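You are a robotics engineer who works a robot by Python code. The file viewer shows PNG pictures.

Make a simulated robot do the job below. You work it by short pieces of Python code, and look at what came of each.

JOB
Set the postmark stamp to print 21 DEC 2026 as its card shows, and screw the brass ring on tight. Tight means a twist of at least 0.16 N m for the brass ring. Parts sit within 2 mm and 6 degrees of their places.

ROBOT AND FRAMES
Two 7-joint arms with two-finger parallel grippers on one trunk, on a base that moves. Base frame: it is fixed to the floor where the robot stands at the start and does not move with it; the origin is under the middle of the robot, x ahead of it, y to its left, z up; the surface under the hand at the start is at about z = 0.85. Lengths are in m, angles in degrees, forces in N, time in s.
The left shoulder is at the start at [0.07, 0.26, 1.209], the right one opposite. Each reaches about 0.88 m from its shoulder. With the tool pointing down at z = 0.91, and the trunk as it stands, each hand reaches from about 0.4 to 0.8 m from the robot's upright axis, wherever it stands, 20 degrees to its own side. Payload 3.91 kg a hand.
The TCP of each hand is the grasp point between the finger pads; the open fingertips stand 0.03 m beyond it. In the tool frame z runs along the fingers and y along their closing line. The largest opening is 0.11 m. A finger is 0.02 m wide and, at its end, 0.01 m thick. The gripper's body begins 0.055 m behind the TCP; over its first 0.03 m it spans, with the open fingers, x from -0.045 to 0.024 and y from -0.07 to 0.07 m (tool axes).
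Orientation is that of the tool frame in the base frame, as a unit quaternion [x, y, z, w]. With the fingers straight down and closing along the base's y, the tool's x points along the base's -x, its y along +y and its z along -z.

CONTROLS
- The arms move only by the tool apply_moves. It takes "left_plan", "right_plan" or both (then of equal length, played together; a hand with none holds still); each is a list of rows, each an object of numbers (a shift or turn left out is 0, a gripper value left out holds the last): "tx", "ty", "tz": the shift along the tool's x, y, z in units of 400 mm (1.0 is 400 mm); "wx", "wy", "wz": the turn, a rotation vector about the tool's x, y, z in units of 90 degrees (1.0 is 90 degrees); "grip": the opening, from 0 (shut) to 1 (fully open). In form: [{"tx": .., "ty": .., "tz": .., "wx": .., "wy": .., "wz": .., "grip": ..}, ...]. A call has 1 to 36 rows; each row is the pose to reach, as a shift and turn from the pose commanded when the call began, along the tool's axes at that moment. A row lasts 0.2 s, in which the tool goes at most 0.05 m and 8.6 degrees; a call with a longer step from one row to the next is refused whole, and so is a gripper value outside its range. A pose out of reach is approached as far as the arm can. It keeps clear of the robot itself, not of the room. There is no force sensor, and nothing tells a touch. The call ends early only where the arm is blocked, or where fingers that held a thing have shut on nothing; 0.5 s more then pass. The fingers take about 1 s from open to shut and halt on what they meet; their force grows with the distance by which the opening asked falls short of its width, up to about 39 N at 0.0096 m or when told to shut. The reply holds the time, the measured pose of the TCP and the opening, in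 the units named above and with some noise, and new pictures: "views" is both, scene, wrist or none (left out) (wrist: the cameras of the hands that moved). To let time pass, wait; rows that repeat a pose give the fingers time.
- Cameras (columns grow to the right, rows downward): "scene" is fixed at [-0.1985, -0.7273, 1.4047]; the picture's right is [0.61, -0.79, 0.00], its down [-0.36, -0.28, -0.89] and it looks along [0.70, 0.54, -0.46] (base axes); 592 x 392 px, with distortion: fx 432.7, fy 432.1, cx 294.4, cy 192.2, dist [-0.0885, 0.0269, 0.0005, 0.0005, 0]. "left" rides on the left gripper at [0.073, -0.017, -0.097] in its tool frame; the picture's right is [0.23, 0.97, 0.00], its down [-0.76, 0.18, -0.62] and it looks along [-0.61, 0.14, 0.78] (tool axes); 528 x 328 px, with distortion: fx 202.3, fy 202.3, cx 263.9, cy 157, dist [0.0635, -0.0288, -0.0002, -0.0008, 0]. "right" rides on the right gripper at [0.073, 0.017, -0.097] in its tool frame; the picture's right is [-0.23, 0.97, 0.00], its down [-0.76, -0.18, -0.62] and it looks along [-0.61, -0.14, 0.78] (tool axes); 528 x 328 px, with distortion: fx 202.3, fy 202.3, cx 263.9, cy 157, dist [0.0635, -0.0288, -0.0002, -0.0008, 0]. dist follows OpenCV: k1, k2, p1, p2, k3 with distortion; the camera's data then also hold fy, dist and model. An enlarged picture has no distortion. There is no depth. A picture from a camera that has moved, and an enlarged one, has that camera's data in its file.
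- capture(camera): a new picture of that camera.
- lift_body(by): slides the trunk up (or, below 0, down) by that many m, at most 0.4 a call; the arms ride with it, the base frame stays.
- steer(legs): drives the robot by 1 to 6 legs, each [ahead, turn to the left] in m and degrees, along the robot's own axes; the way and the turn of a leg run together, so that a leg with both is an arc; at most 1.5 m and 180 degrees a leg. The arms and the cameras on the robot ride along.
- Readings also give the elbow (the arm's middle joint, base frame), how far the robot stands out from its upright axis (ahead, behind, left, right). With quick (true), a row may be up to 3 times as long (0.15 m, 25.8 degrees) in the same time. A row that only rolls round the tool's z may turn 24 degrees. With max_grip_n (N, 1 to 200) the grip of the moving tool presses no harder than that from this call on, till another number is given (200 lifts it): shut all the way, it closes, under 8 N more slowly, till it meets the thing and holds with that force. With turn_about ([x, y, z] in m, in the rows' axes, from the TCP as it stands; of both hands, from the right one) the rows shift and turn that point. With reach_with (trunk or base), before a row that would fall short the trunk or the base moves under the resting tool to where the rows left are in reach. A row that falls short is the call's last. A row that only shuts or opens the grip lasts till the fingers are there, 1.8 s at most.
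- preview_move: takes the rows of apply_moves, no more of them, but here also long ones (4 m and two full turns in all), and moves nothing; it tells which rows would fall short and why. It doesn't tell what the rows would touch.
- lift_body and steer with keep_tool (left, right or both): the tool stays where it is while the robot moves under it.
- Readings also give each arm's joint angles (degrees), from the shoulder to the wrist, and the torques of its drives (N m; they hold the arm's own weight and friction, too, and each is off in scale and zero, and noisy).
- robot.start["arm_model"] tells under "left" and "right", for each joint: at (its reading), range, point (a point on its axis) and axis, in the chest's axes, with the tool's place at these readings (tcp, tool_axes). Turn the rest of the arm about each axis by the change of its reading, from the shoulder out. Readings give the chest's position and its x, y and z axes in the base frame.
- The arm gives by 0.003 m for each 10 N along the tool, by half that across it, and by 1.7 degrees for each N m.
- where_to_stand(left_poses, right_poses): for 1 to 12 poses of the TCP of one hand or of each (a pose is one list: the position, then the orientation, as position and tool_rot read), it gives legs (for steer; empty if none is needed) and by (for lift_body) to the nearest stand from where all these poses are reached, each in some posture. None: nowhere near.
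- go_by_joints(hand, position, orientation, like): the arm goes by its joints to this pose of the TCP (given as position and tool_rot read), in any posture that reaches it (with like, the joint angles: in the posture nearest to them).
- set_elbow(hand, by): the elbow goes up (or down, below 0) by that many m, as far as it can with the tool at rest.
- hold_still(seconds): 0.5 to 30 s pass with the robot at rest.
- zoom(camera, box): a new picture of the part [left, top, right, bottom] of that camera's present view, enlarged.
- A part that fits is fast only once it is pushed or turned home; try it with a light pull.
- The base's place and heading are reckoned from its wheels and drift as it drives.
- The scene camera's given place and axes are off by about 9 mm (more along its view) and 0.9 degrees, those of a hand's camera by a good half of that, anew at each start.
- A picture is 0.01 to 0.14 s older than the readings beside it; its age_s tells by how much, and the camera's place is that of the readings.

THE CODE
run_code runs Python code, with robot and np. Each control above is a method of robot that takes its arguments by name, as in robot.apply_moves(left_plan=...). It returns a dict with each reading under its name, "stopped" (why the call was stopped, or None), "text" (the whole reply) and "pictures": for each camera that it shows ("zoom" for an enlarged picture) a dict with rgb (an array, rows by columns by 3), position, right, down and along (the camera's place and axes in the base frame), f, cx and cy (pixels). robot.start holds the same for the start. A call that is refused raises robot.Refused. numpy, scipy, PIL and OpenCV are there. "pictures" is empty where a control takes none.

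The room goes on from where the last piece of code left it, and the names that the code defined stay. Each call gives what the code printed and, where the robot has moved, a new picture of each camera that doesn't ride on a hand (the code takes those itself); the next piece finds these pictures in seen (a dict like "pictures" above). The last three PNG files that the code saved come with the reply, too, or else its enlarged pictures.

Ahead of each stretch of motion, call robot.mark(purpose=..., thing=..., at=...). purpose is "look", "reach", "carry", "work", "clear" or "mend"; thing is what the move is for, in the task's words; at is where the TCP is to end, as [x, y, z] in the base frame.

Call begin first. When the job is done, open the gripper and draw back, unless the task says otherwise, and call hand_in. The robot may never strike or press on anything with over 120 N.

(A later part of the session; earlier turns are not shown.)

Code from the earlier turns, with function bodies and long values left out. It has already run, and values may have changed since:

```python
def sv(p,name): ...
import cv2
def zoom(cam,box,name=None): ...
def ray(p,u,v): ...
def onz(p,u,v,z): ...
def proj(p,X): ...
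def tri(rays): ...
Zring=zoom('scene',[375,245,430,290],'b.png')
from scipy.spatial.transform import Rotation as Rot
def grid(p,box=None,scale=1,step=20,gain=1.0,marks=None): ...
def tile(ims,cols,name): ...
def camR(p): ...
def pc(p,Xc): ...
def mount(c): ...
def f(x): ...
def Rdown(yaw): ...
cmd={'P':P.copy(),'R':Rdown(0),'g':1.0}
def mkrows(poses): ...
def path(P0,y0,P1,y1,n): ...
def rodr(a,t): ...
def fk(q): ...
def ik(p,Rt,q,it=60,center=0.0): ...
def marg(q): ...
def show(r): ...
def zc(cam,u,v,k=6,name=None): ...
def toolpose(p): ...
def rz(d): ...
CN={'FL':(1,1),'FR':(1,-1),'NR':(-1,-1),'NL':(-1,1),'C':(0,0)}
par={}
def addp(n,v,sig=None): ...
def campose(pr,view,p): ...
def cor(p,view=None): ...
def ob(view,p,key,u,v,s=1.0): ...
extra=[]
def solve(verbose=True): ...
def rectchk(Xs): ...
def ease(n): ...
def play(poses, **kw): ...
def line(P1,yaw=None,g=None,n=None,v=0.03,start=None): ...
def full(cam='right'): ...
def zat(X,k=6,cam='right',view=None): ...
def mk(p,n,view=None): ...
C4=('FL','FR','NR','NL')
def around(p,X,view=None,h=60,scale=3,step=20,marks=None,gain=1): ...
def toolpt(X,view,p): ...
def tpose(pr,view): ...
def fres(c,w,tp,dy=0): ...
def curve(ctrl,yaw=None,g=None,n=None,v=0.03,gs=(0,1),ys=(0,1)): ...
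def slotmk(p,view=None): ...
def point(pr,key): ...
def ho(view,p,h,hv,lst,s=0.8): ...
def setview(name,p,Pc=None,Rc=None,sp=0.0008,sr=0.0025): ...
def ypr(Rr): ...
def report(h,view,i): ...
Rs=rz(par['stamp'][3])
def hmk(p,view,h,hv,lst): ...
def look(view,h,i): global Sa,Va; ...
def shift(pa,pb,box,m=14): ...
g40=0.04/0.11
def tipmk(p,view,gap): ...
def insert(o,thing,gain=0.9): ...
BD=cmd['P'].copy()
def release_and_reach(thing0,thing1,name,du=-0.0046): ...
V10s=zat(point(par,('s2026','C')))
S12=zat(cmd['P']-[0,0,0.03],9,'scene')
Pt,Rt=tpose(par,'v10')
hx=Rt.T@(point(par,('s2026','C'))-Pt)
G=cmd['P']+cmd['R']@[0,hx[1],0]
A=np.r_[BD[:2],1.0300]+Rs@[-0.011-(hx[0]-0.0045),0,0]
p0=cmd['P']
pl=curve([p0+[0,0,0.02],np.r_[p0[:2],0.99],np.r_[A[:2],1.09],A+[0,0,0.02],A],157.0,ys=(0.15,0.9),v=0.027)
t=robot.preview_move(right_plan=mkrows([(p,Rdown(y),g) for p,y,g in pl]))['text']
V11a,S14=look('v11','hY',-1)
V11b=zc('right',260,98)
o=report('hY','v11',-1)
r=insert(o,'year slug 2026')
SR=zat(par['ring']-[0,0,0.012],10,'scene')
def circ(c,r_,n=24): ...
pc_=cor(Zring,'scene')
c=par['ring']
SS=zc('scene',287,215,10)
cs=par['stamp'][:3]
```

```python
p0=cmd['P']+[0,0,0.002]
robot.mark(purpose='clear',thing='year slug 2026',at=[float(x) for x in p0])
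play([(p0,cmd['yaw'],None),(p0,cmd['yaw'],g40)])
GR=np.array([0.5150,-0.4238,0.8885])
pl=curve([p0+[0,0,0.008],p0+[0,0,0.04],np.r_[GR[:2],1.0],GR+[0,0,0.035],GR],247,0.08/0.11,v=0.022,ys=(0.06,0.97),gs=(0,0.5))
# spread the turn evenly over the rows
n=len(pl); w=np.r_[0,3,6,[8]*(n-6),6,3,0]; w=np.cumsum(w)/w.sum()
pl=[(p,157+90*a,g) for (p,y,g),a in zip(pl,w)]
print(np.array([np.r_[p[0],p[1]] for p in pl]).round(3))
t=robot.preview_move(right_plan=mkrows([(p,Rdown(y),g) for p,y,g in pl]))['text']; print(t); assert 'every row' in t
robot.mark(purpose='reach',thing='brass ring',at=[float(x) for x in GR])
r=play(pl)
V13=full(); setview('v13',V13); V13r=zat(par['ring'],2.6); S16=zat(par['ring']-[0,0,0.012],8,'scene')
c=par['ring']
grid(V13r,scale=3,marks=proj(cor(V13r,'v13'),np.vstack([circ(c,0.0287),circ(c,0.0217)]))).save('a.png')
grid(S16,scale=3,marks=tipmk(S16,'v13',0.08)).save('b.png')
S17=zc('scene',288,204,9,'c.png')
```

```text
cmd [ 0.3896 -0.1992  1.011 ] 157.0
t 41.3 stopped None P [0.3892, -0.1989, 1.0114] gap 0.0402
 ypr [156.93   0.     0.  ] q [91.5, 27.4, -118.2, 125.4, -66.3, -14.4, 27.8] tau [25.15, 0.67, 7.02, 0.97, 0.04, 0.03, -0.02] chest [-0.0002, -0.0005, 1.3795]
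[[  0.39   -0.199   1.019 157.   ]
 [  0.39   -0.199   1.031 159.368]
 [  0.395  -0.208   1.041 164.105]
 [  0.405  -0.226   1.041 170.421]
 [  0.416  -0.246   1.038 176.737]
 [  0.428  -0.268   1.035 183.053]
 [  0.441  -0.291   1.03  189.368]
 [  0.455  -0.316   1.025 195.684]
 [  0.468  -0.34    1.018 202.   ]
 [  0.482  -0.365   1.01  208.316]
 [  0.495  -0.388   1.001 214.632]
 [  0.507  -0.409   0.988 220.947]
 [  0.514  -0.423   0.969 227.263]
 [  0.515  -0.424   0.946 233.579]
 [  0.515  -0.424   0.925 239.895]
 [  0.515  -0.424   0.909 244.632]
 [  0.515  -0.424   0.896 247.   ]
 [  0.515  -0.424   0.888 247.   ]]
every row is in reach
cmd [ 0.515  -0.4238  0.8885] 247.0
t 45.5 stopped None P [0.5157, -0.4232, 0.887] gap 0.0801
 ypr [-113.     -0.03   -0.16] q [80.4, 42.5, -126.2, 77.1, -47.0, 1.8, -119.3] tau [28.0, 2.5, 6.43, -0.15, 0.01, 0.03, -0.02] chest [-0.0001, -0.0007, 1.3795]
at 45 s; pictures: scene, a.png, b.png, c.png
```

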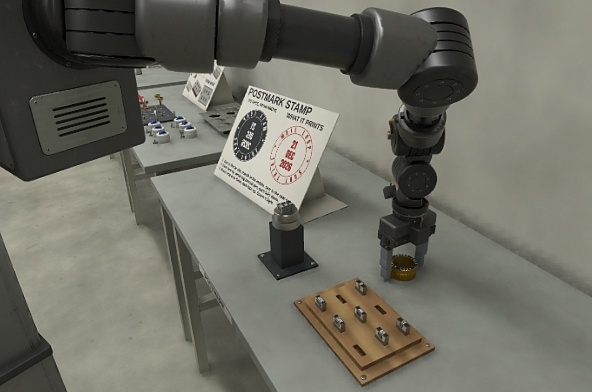

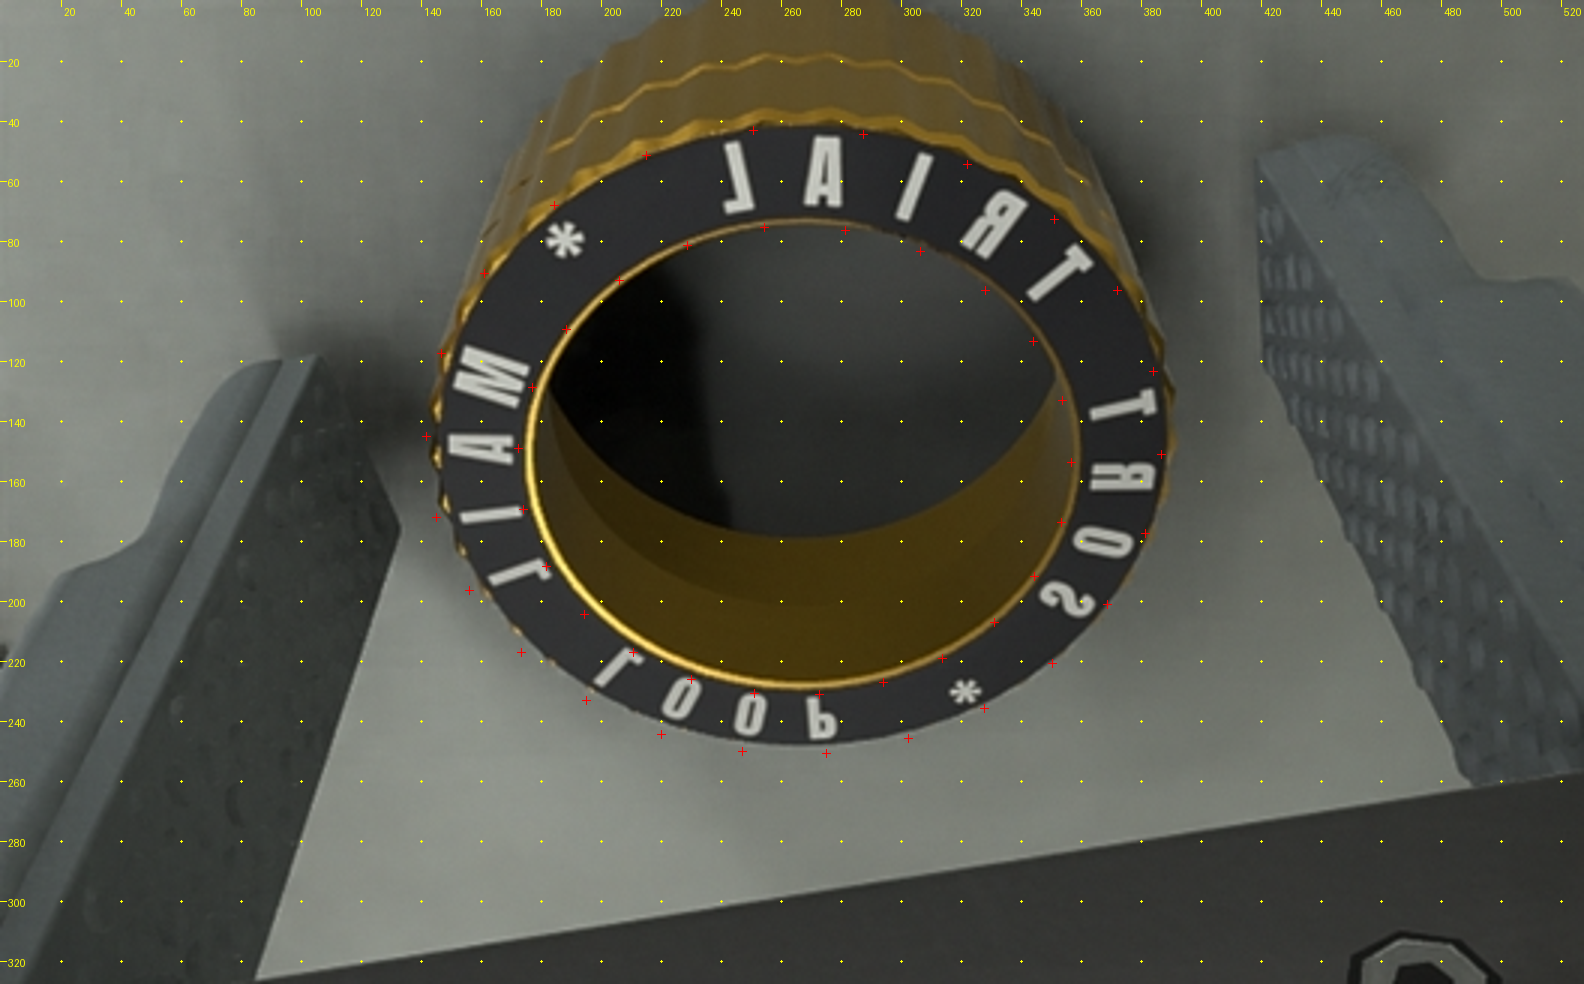

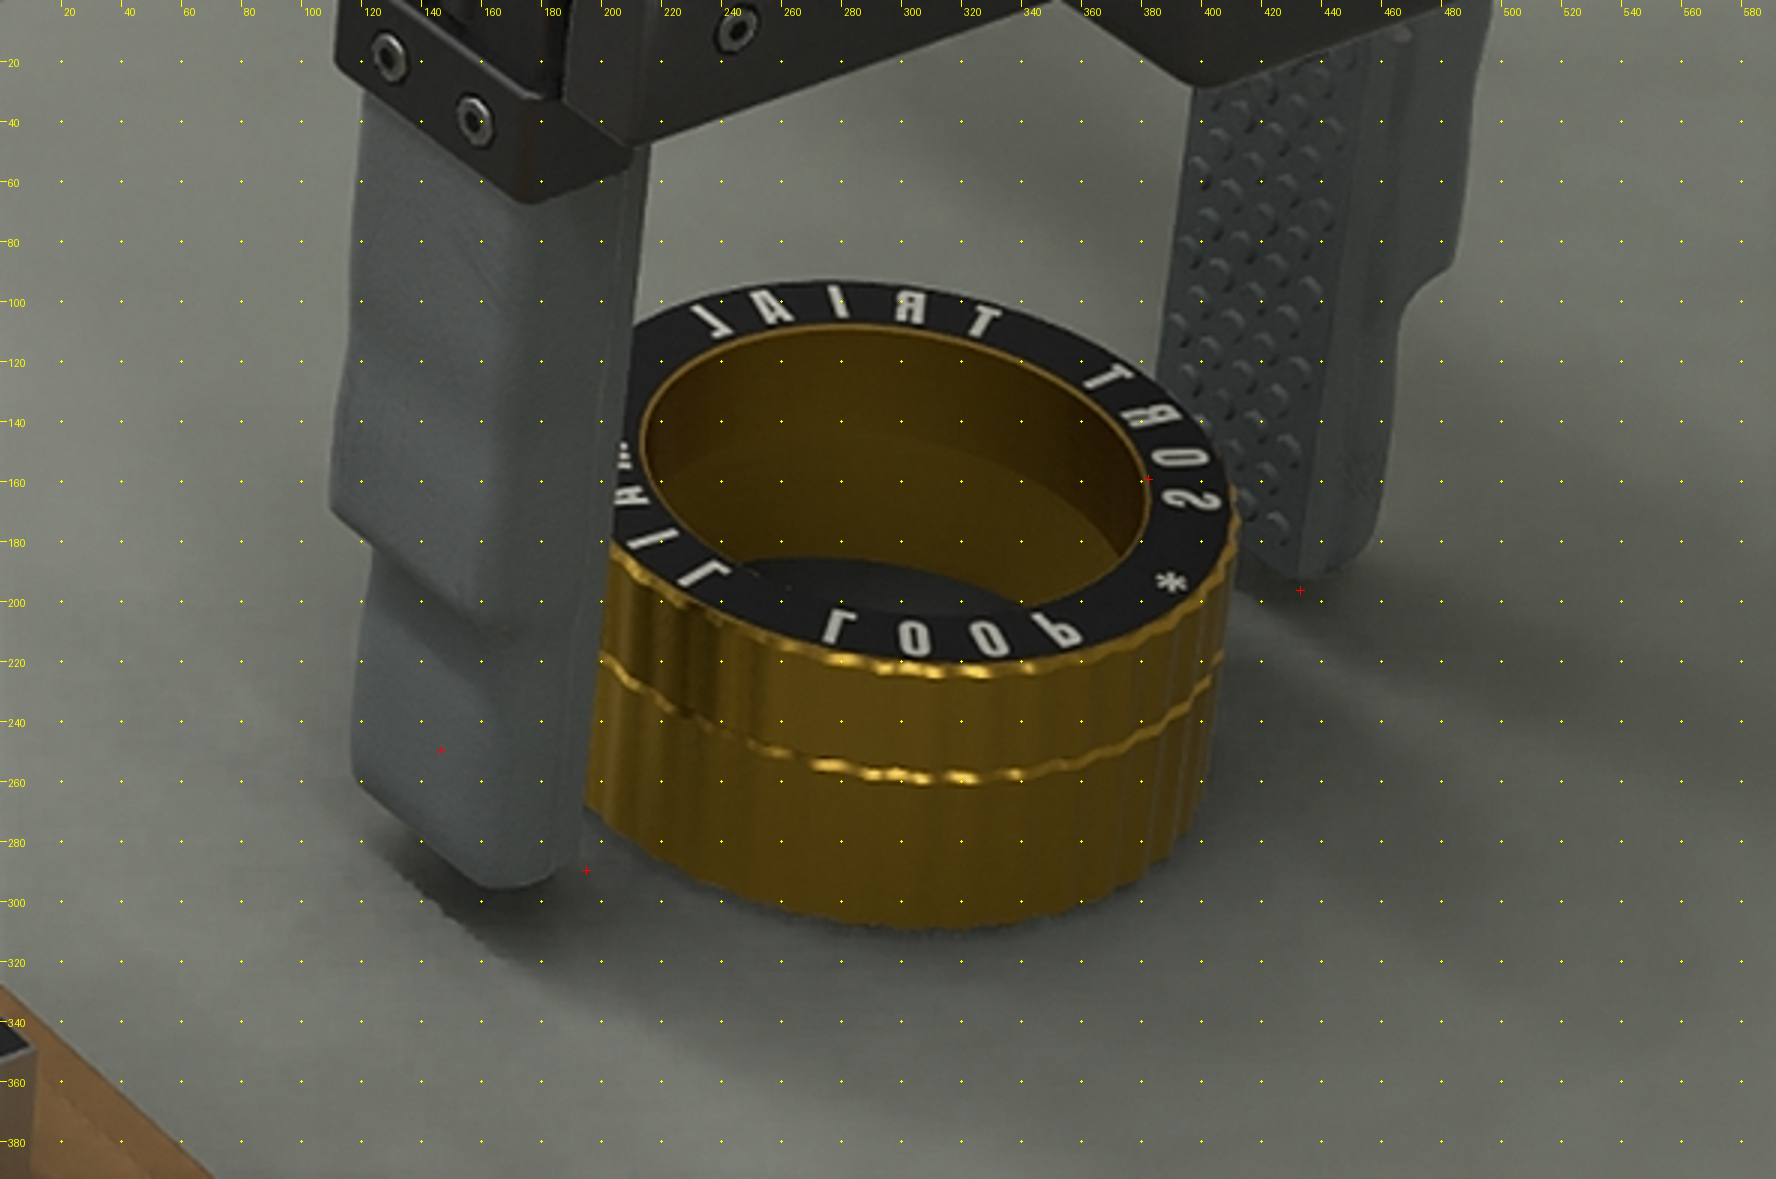

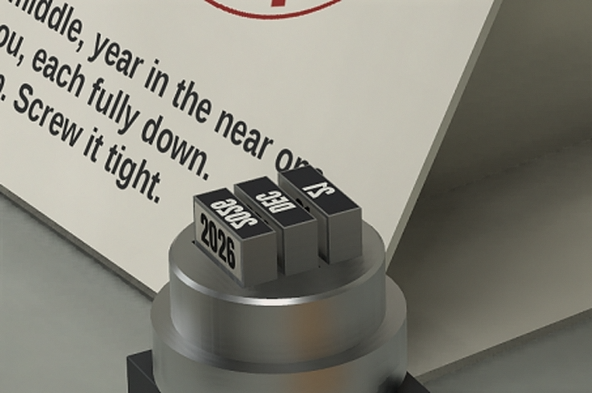

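```python
addp('rr',[0.0217,0.0285])
RC=[('v13',V13r,0,[(174.5,149),(360,151),(267,72),(266,229.5)],0.0002),('v13',V13r,1,[(268,41.5),(265,247.5),(388.5,143),(146.5,143)],0.0002),
    ('scene',SR,0,[(192.7,134),(406,160),(278,85)],0.0002),('scene',SR,1,[(273,67.3),(325,227),(160.5,129),(440,166)],0.0002)]
def bp(pr,view,p,uv):
    Rc,tc=campose(pr,view,p); uv=np.array(uv,float)
    return tc,np.c_[(uv[:,0]-p['cx'])/p['f'],(uv[:,1]-p['cy'])/p['f'],np.ones(len(uv))]@Rc.T
def ringres(pr):
    out=[];c=pr['ring']
    for view,p,k,uv,s in RC:
        o_,D=bp(pr,view,p,uv); X=o_+D*((c[2]-o_[2])/D[:,2])[:,None]
        out.append((np.linalg.norm(X-c,axis=1)-pr['rr'][k])/s)
    return np.concatenate(out)
extra.append(ringres)
ob('scene',S16,('tip','v13',-1,1,0.0801),432.5,193.3,1.2); ob('scene',S16,('tip','v13',-1,-1,0.0801),193,287,1.5)
solve(['ring','rr','v13','cal'])
print(ringres(par).round(1))
Pt,Rt=tpose(par,'v13'); hx=Rt.T@(par['ring']-Pt); print(Pt-cmd['P'],ypr(Rt),hx)
```

```text
cal [-0.0108 -0.0014 -0.0095 -0.0057 -0.0032  0.0002] +- [0.001  0.0014 0.001  0.0002 0.0002 0.0002]
ring [ 0.5152 -0.4239  0.8782] +- [0.0005 0.0004 0.0005]
v13 [-0.0005 -0.0006 -0.     -0.0005  0.0007  0.0019] +- [0.0024 0.0024 0.0024 0.0005 0.0004 0.0005]
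rr [0.0219 0.0285] +- [0.0001 0.0001]
rms 0.39842495947292356
  out scene ring [-0.4 -2.3]
finger [-0.3 -0.2 -0.3 -0.  -0.1 -0.5  1.  -0.4  0.4 -0.6 -0.7  0.7 -0.   0.8 -1.2  1.   0.2  0.4]
[ 0.  -0.1 -0.3  0.2 -0.5 -0.9 -0.1 -0.7  0.3 -0.5  0.4  0.7  0.1  0.6  0.8]
[-0.00031608 -0.0001075  -0.00079717] [-113.04   -0.11   -0.07] [0.00023684 0.00048883 0.00951231]
at 45 s; pictures: none, as the robot has not moved
```

```python
G=cmd['P']+cmd['R']@[hx[0],hx[1],0]
robot.mark(purpose='reach',thing='brass ring',at=[float(x) for x in G])
r=play([(G,cmd['yaw'],0.07/0.11),(G,cmd['yaw'],0.0)],max_grip_n=14)
assert 0.055<r['right_finger_gap']<0.062
V14r=zc('right',263,135,2.6)
A=np.r_[par['stamp'][:2]+[0.0004,-0.0007],1.0205]
p0=cmd['P']
pl=curve([p0+[0,0,0.02],np.r_[p0[:2],0.97],np.r_[A[:2],1.095],A+[0,0,0.02],A],337.0,v=0.024)
n=len(pl); w=np.r_[0,3,6,[8]*(n-6),6,3,0]; w=np.cumsum(w)/w.sum()
pl=[(p,247+90*a,g) for (p,y,g),a in zip(pl,w)]
print(np.array([np.r_[p[0],p[1]] for p in pl]).round(3))
t=robot.preview_move(right_plan=mkrows([(p,Rdown(y),g) for p,y,g in pl]))['text']; print(t); assert 'every row' in t
robot.mark(purpose='carry',thing='brass ring',at=[float(x) for x in A])
r=play(pl)
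V15=full(); setview('v15',V15); V15r=zc('right',263,135,2.6); S18=zc('scene',287,208,8)
Pt,Rt=tpose(par,'v15'); c=Pt+Rt@[0,0,0.0095]
grid(V15r,scale=3,marks=proj(cor(V15r,'v15'),np.vstack([circ(c,0.0285),circ(c,0.0219)]))).save('a.png')
grid(S18,scale=3,marks=list(proj(cor(S18,'scene'),np.vstack([circ(c,0.0285),circ(c,0.0219)])))).save('b.png')
print(shift(V14r,V15r,[170,40,370,70],8))
grid(V15,scale=2,step=40).save('c.png')
```

```text
cmd [ 0.5155 -0.4238  0.8885] 247.0
t 48.2 stopped None P [0.5163, -0.4244, 0.8877] gap 0.0587
 ypr [-113.     -0.03   -0.16] q [80.5, 42.6, -126.1, 77.3, -47.1, 1.9, -119.4] tau [28.78, 2.06, 6.83, -0.49, -0.15, 0.13, -0.02] chest [0.0001, -0.001, 1.3794]
[[  0.516  -0.424   0.897 247.   ]
 [  0.516  -0.424   0.911 249.547]
 [  0.516  -0.424   0.93  254.642]
 [  0.514  -0.42    0.952 261.434]
 [  0.506  -0.404   0.971 268.226]
 [  0.495  -0.384   0.988 275.019]
 [  0.484  -0.361   1.004 281.811]
 [  0.471  -0.337   1.019 288.604]
 [  0.458  -0.312   1.034 295.396]
 [  0.446  -0.287   1.048 302.189]
 [  0.433  -0.262   1.06  308.981]
 [  0.421  -0.239   1.07  315.774]
 [  0.41   -0.216   1.076 322.566]
 [  0.404  -0.205   1.062 329.358]
 [  0.404  -0.205   1.043 334.453]
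 [  0.404  -0.205   1.029 337.   ]
 [  0.404  -0.205   1.02  337.   ]]
every row is in reach
cmd [ 0.404  -0.205   1.0205] 337.0
t 52.1 stopped None P [0.4041, -0.2056, 1.0199] gap 0.0587
 ypr [-22.96   0.09  -0.14] q [96.1, 27.1, -122.0, 124.0, -62.4, -11.1, -154.4] tau [27.2, 0.08, 7.53, 1.08, -0.05, 0.08, -0.03] chest [0.0008, 0.0004, 1.3784]
(array([0., 0.]), 0.8270957469940186)
at 52 s; pictures: scene, a.png, b.png, c.png
```

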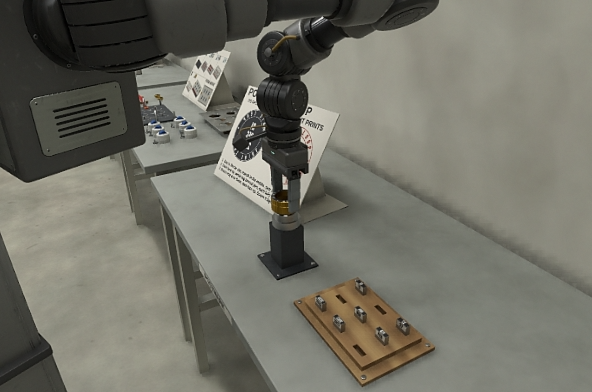

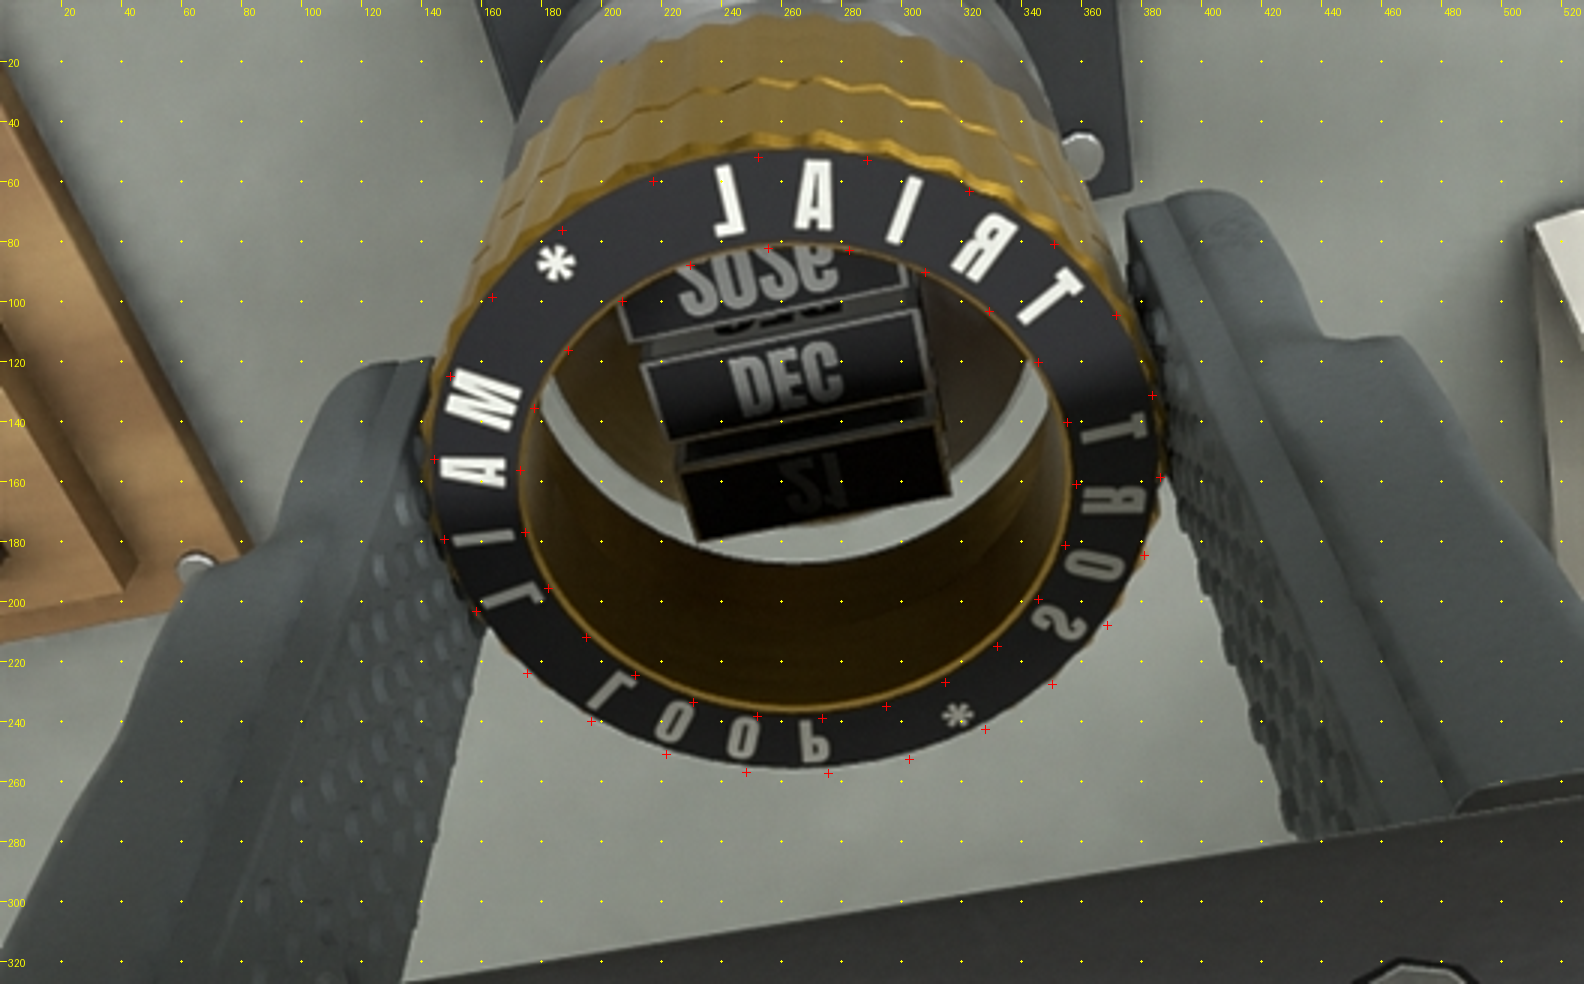

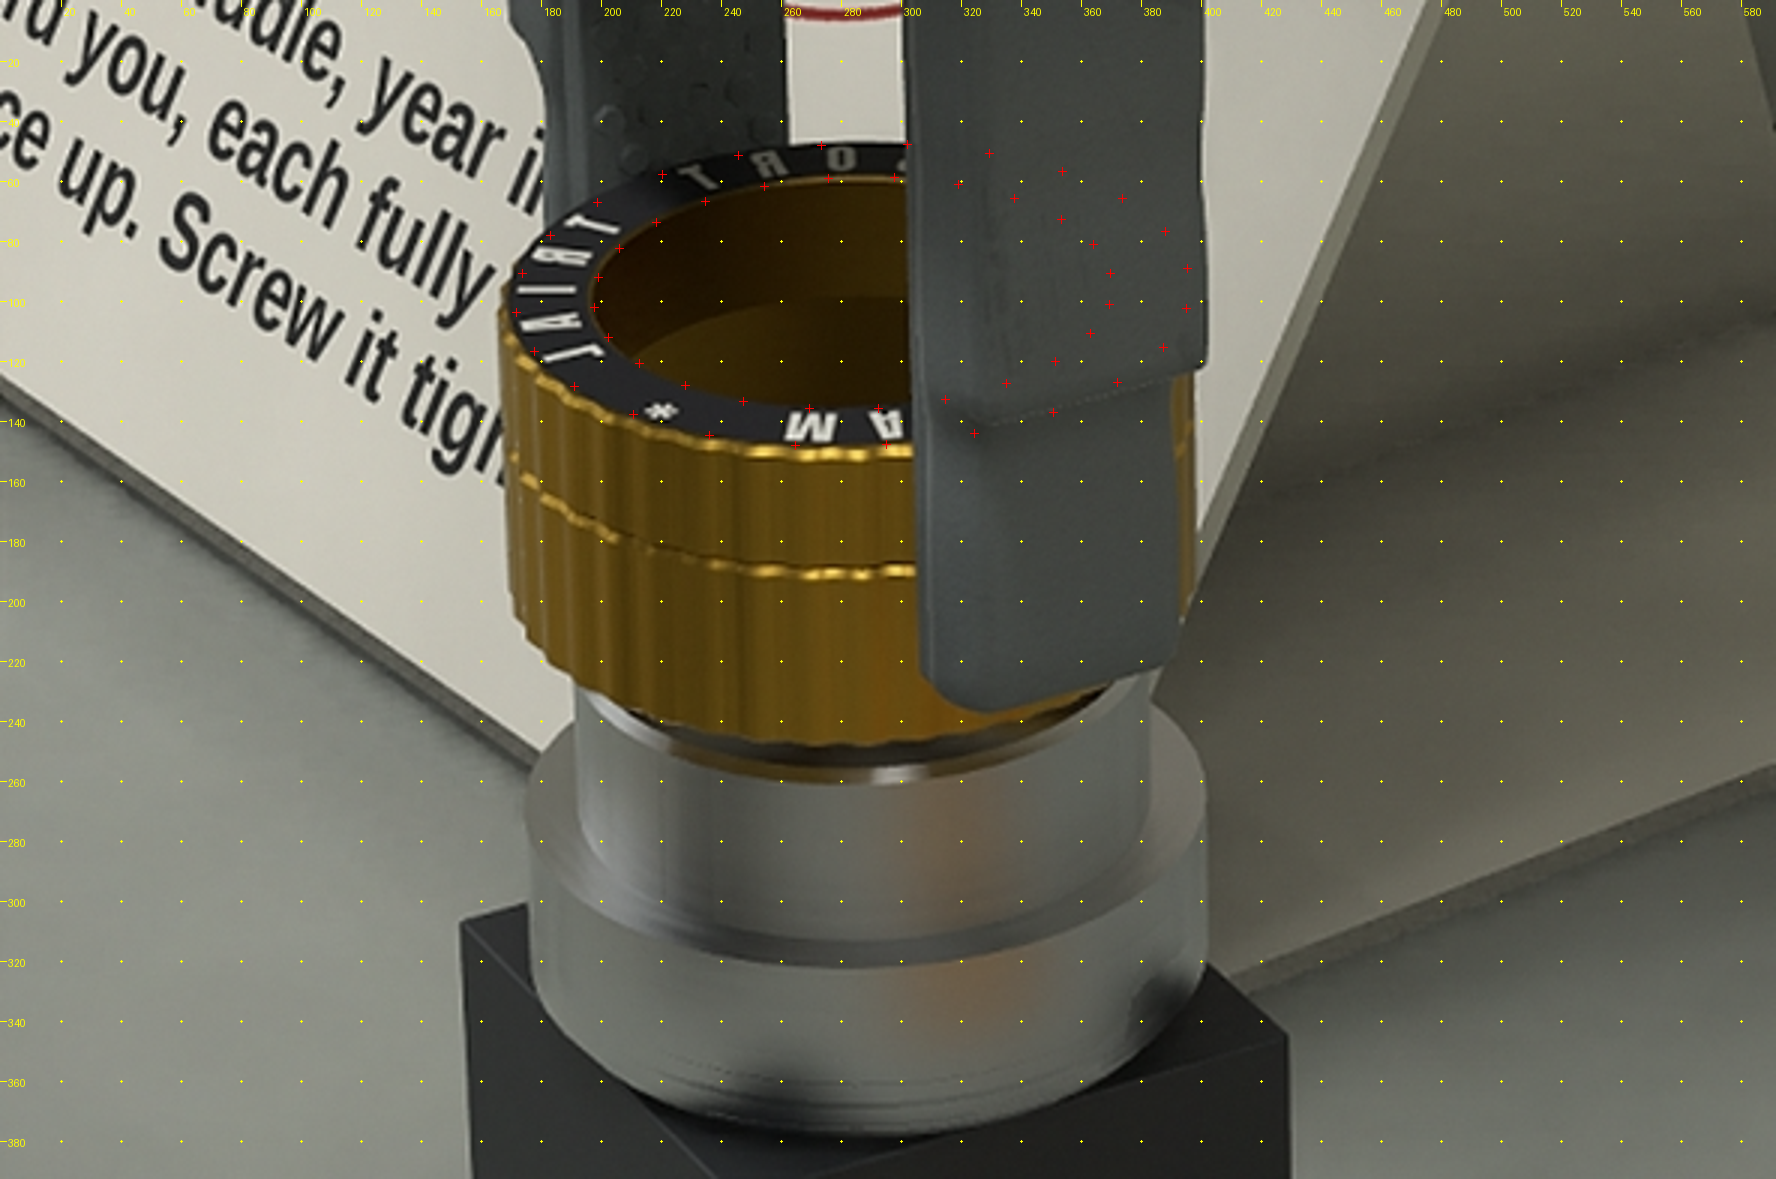

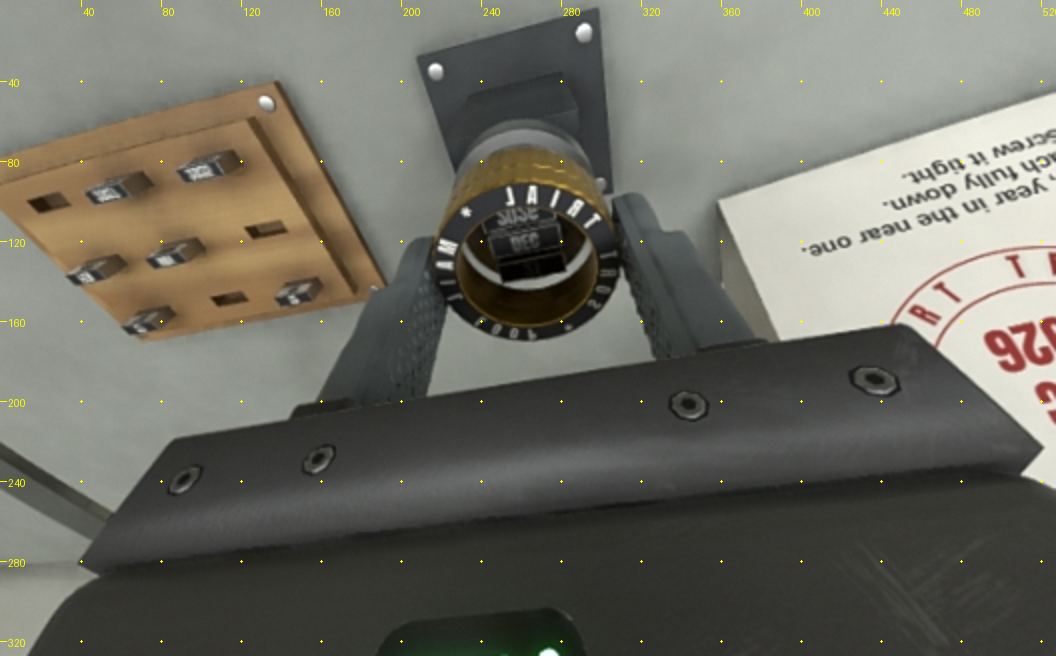

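```python
point2=point
def point(pr,key):
    if not isinstance(key,str) and key[0]=='set':
        a,b=CN[key[2]];s=pr['stamp'];L,W,_=pr['slug']
        return s[:3]+rz(s[3])@[key[1]*pr['slot'][2]+a*W/2,b*L/2,0.0122]
    return point2(pr,key)
for k,u,v in [((0,'NR'),212.7,121),((0,'NL'),306,102.5),((0,'FL'),311.5,130.7),((0,'FR'),222.5,146.7),((1,'FR'),231.5,180),((1,'FL'),317,164.5),((-1,'FR'),209,114),((-1,'FL'),302.7,95.5)]: ob('v15',V15r,('set',)+k,u,v,0.9)
ob('v15',V15r,'st_FL',359.3,51.7,1.0)
addp('hR',[0,0,0,0,0,0.0095],[0.004,0.006,0.0001,0.001,0.0005,0.001])
HC=[('v15','v15',V15r,0,[(171.5,156),(357.3,159),(264,80.3),(263,237.3)]),('v15','v15',V15r,1,[(266,50),(263,255.3),(143.5,151)]),
    ('scene','v15',S18,1,[(169.5,97),(285,46.7),(281,147.5)]),('scene','v15',S18,0,[(195.5,98),(286,58),(281,135.3)])]
def ringpose(pr,hv):
    Pt,Rt=tpose(pr,hv); return Pt+Rt@pr['hR'][3:],Rt@Rot.from_rotvec(pr['hR'][:3]).as_matrix()[:,2]
def heldres(pr):
    out=[]
    for view,hv,p,k,uv in HC:
        c,nn=ringpose(pr,hv); o_,D=bp(pr,view,p,uv); X=o_+D*(((c-o_)@nn)/(D@nn))[:,None]
        out.append((np.linalg.norm(X-c,axis=1)-pr['rr'][k])/0.0002)
    return np.concatenate(out)
extra.append(heldres)
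zs={k:zat(point(par,k)) for k in ['st_NL','st_NR','tr_NL']}
tile([around(zs[k],point(par,k),'v15',h=50,scale=4,step=10) for k in zs],3,'a.png')
solve(['hR','v15','stamp','rr']); print(heldres(par).round(1))
c,nn=ringpose(par,'v15'); print('bottom',Rs.T@(c+0.028*nn-par['stamp'][:3])*1000,nn, tpose(par,'v15')[0]-cmd['P'])
```

```text
stamp [  0.4036  -0.2044   0.9785 -23.0923] +- [0.0003 0.0003 0.0003 0.1117]
rr [0.0219 0.0285] +- [0.0001 0.0001]
v15 [-0.0008 -0.0015 -0.0003 -0.0002 -0.0005  0.0007] +- [0.0022 0.0021 0.0023 0.0003 0.0003 0.0004]
hR [-0.0022  0.0028  0.      0.0003 -0.0002  0.0099] +- [0.0031 0.0046 0.0001 0.0002 0.0001 0.0003]
rms 0.43867889052275216
  out scene ring [-0.4 -2.3]
finger [-0.3 -0.2 -0.3 -0.1 -0.  -0.6  1.  -0.5  0.4 -0.6 -0.7  0.7 -0.   0.8 -1.5  1.   0.2  0.3]
[ 0.5  0.3 -0.4  0.2 -0.6 -0.7 -0.   0.3  0.5  0.1  0.1 -0.3  0.2]
bottom [-0.18346025  0.5461066   4.76813405] [-0.0024934   0.00076167 -0.9999966 ] [0.00009849 0.00123499 0.00072827]
at 52 s; pictures: a.png
```

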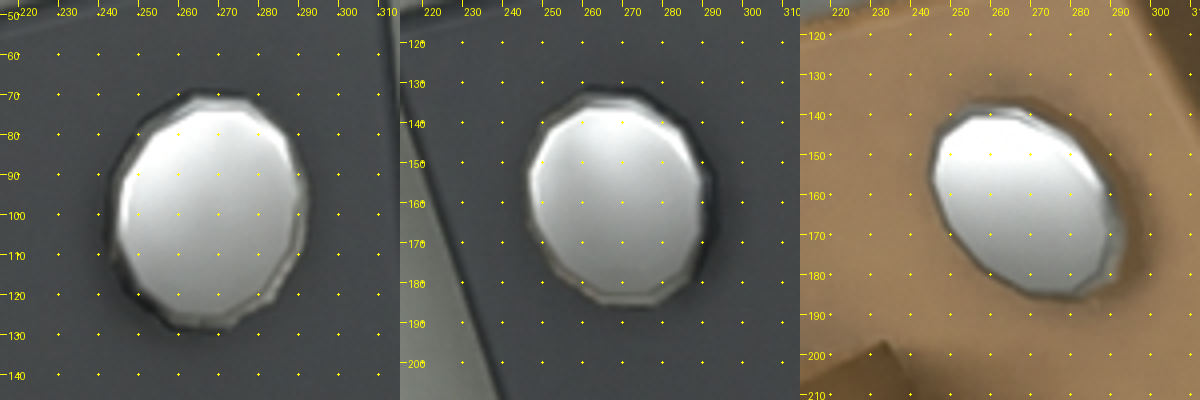

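```python
for k,(u,v) in {'st_NL':(267.3,99),'st_NR':(268.7,159),'tr_NL':(267,162)}.items(): ob('v15',zs[k],k,u,v,1.0)
solve(['hR','v15','stamp'])
c,nn=ringpose(par,'v15'); off=c+0.028*nn-par['stamp'][:3]; print('bottom',Rs.T@off*1000,nn)
z_touch=cmd['P'][2]-off[2]   # commanded z at which the ring's foot is level with the neck's top
p0=cmd['P']-np.r_[off[:2],0]
robot.mark(purpose='carry',thing='brass ring',at=[float(p0[0]),float(p0[1]),float(z_touch-0.008)])
r=play([(np.r_[p0[:2],z_touch-d],337.0,None) for d in (-0.0035,-0.0015,0.001,0.004,0.0065,0.008)])
S19=zc('scene',287,208,8)
def vshift(pa,pb,box,lo=-10,hi=100):
    x0,y0,x1,y1=box; A=np.asarray(pa['rgb']).astype('uint8'); Bm=np.asarray(pb['rgb']).astype('uint8')
    up=lambda I: cv2.resize(I,None,fx=4,fy=4,interpolation=cv2.INTER_CUBIC)
    M=cv2.matchTemplate(up(Bm[y0+lo:y1+hi,x0-8:x1+8]),up(A[y0:y1,x0:x1]),cv2.TM_CCOEFF_NORMED); _,mx,_,l=cv2.minMaxLoc(M)
    return np.array(l)/4+[-8,lo],mx
sc=cor(S18,'scene'); fr=c+[-0.02,-0.018,0]; ppm=(proj(sc,fr-[0,0,0.015])-proj(sc,fr))/15; print('px/mm',ppm)
s_,mx=vshift(S18,S19,[210,128,300,160]); print(s_,mx,'depth mm',s_[1]/ppm[1]-off[2]*1000)
grid(S19,scale=2).save('a.png'); V16r=zc('right',263,135,2.6); grid(V16r,scale=2).save('b.png'); print(shift(V15r,V16r,[220,45,370,110],8))
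```

```text
stamp [  0.4036  -0.2044   0.9785 -23.092 ] +- [0.0003 0.0003 0.0003 0.1116]
v15 [-0.0009 -0.0008 -0.0001 -0.0002 -0.0005  0.0008] +- [0.0018 0.0018 0.0017 0.0003 0.0003 0.0004]
hR [-0.0025  0.0023  0.      0.0003 -0.0002  0.01  ] +- [0.003  0.0045 0.0001 0.0002 0.0001 0.0003]
rms 0.4381989766575398
  out scene ring [-0.4 -2.3]
finger [-0.2 -0.2 -0.2 -0.  -0.1 -0.6  1.1 -0.4  0.4 -0.6 -0.7  0.7 -0.1  0.7 -1.4  1.   0.2  0.3]
bottom [-0.18748136  0.53489115  4.77499643] [-0.0026918   0.00079225 -0.99999606]
cmd [ 0.4039 -0.2056  1.0077] 337.0
t 53.7 stopped None P [0.4037, -0.2051, 1.0084] gap 0.0587
 ypr [-22.96  -0.05  -0.22] q [94.3, 27.0, -122.5, 122.6, -61.8, -12.4, -155.6] tau [26.85, 0.49, 7.44, 1.33, -0.05, 0.11, -0.03] chest [0.0006, 0.0007, 1.3784]
px/mm [0.10170131 3.56814945]
[ 2.75 46.25] 0.8592891693115234 depth mm 8.186904578076689
(array([0., 0.]), 0.7454554438591003)
at 54 s; pictures: scene, a.png, b.png
```

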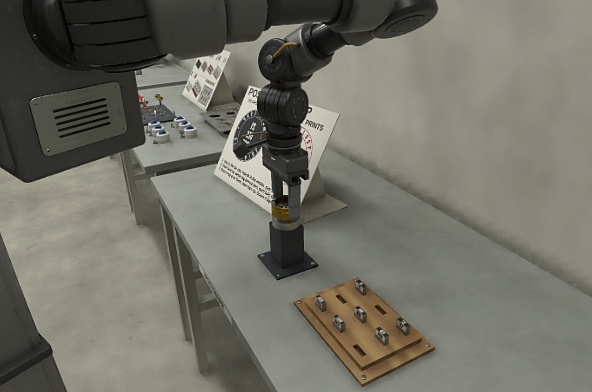

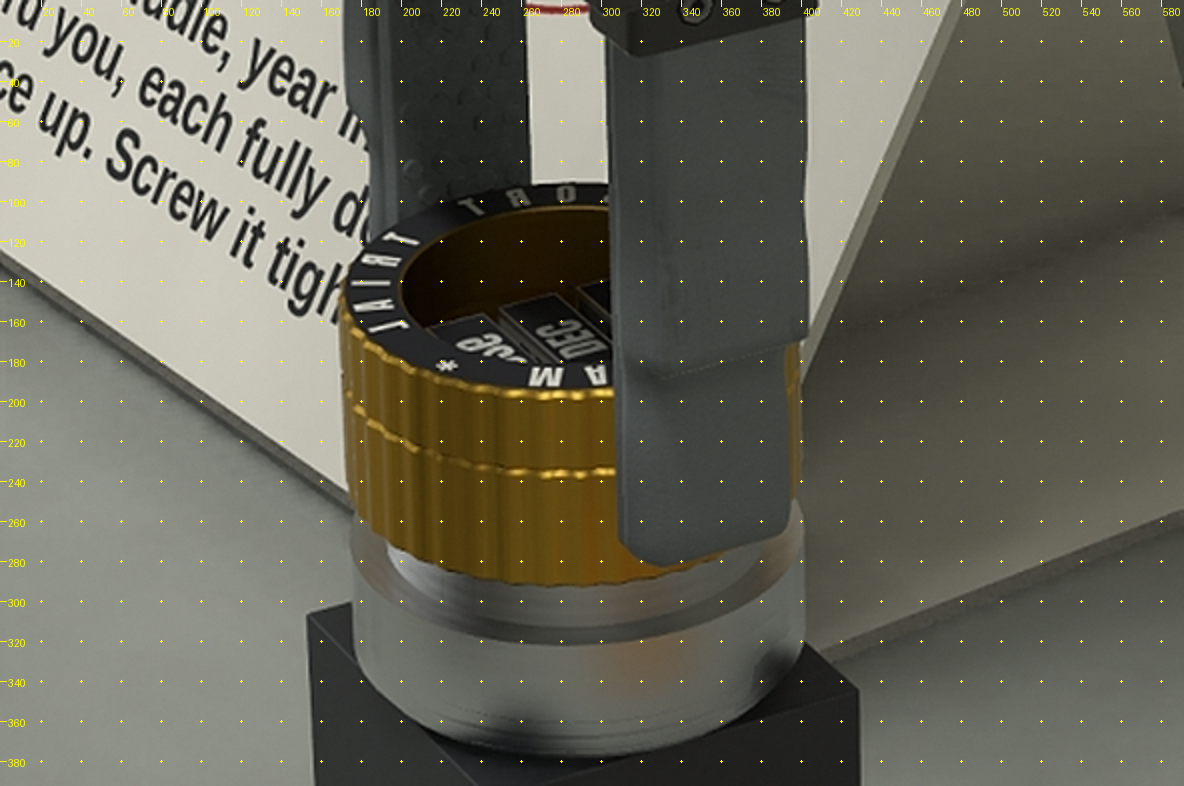

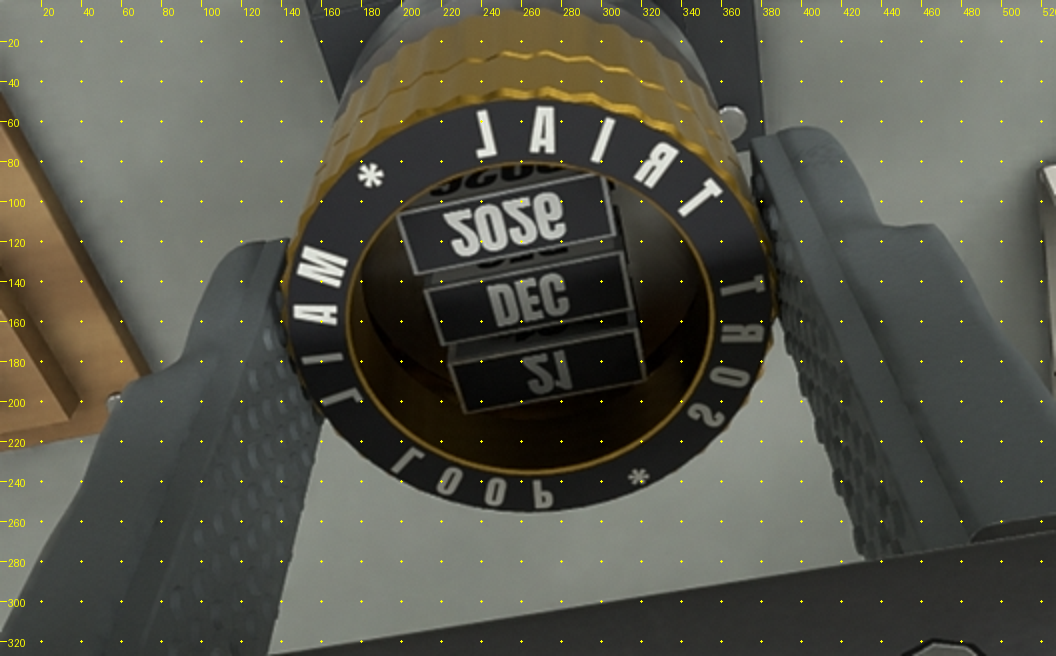

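```python
XY=p0[:2].copy()
robot.mark(purpose='carry',thing='brass ring',at=[float(XY[0]),float(XY[1]),float(z_touch-0.0135)])
r=play([(np.r_[XY,z_touch-d],337.0,None) for d in (0.010,0.012,0.0135)])
S20=zc('scene',287,208,8)
s_,mx=vshift(S18,S20,[210,128,300,160]); print(s_,mx,'depth mm',s_[1]/ppm[1]-off[2]*1000)
grid(S20,scale=2).save('a.png'); V17r=zc('right',263,135,2.6); grid(V17r,scale=2).save('b.png'); print(shift(V15r,V17r,[220,45,370,80],8))
```

```text
cmd [ 0.4039 -0.2056  1.0022] 337.0
t 54.6 stopped None P [0.4051, -0.205, 1.0048] gap 0.0587
 ypr [-22.96  -0.02  -0.11] q [93.9, 27.0, -122.6, 122.2, -61.7, -12.8, -155.9] tau [24.23, -0.44, 7.58, 1.04, 0.36, 0.41, -0.07] chest [-0.0006, -0.0005, 1.3781]
[ 3.75 58.25] 0.8556858897209167 depth mm 11.549992406307176
(array([0.2, 0. ]), 0.9480407238006592)
at 55 s; pictures: scene, a.png, b.png
```

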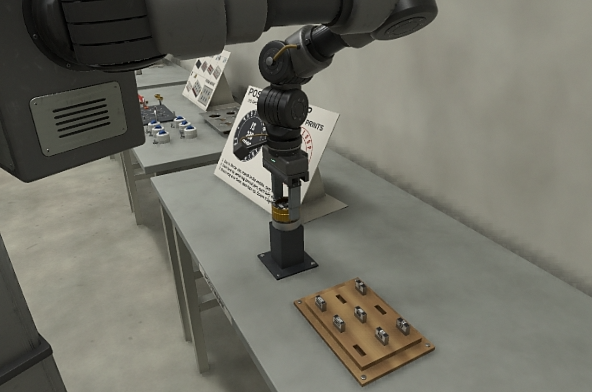

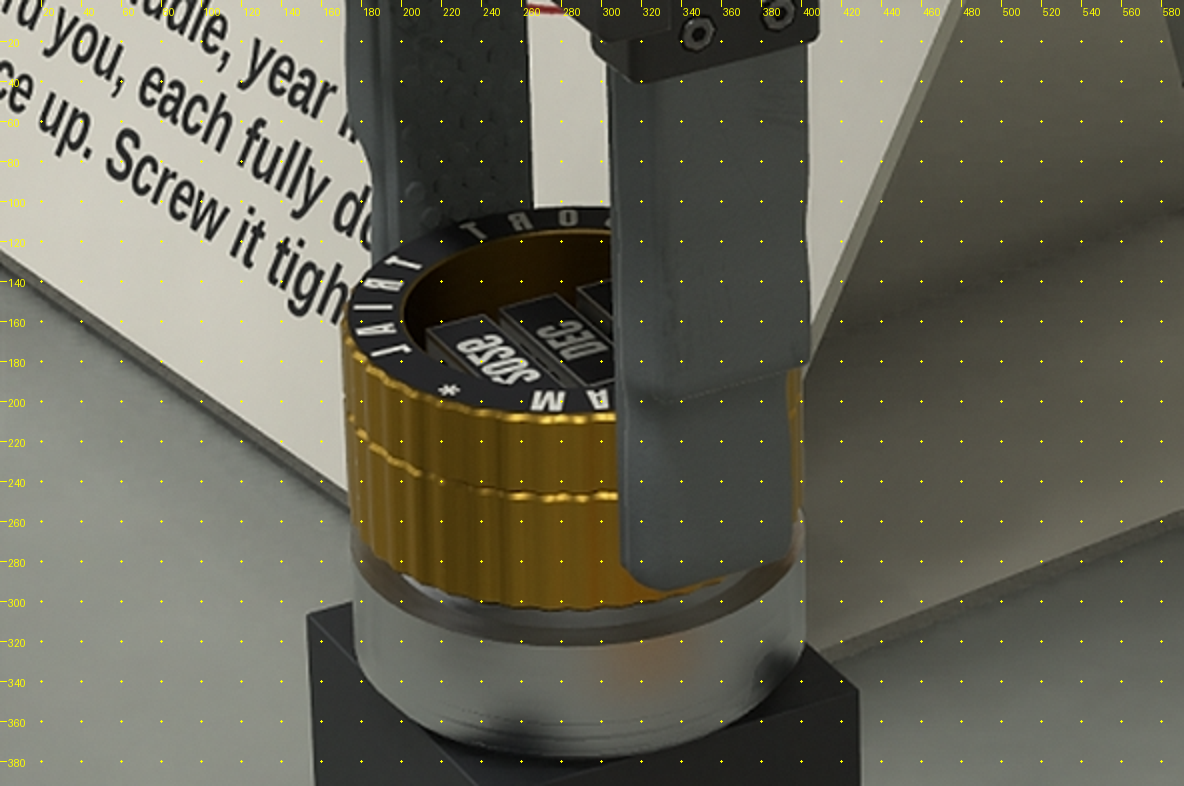

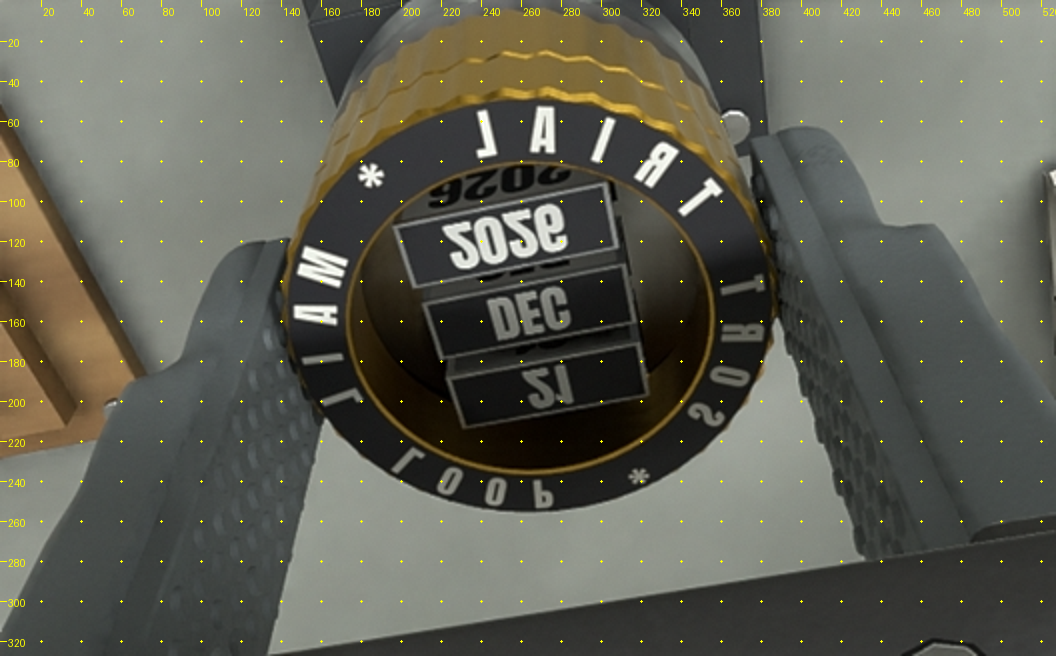

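```python
ecc=np.array([0.0003,-0.0002,0]); AX=(cmd['P']+cmd['R']@ecc)[:2]; depth_cmd=0.0135
def screw(deg,d1,rate=15,grip=None,**kw):
    global depth_cmd
    n=max(1,int(np.ceil(abs(deg)/rate))); y0=cmd['yaw']; pl=[]
    for s in ease(n):
        y=y0-deg*s; pl.append((np.r_[AX,z_touch-(depth_cmd+(d1-depth_cmd)*s)]-Rdown(y)@ecc,y,grip))
    r=play(pl,**kw); depth_cmd=d1; return r
robot.mark(purpose='work',thing='brass ring',at=[float(AX[0]),float(AX[1]),float(z_touch-0.016)])
try: r=screw(90,0.0139,15,max_grip_n=9)
except robot.Refused as e:
    print(e); r=screw(90,0.0139,6.8,max_grip_n=9)
def ringlook():
    S=zc('scene',287,208,8); V=zc('right',263,135,2.6)
    tile([grid(S20,[150,80,430,390],3),grid(S,[150,80,430,390],3)],2,'a.png'); grid(V,scale=2).save('b.png'); print('slip',shift(V15r,V,[220,45,370,80],12)); return S,V
S21,V18r=ringlook()
```

```text
cmd [ 0.4037 -0.206   1.0018] 247.0
t 56.1 stopped None P [0.4046, -0.2052, 1.0045] gap 0.0587
 ypr [-112.84   -0.1    -0.06] q [90.4, 28.6, -117.6, 121.8, -66.1, -13.6, -66.9] tau [22.92, -0.68, 6.62, 1.18, 0.01, 0.08, 0.06] chest [-0.0001, -0.0003, 1.3801]
slip (array([0.2, 0.2]), 0.9205746054649353)
at 56 s; pictures: scene, a.png, b.png
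```

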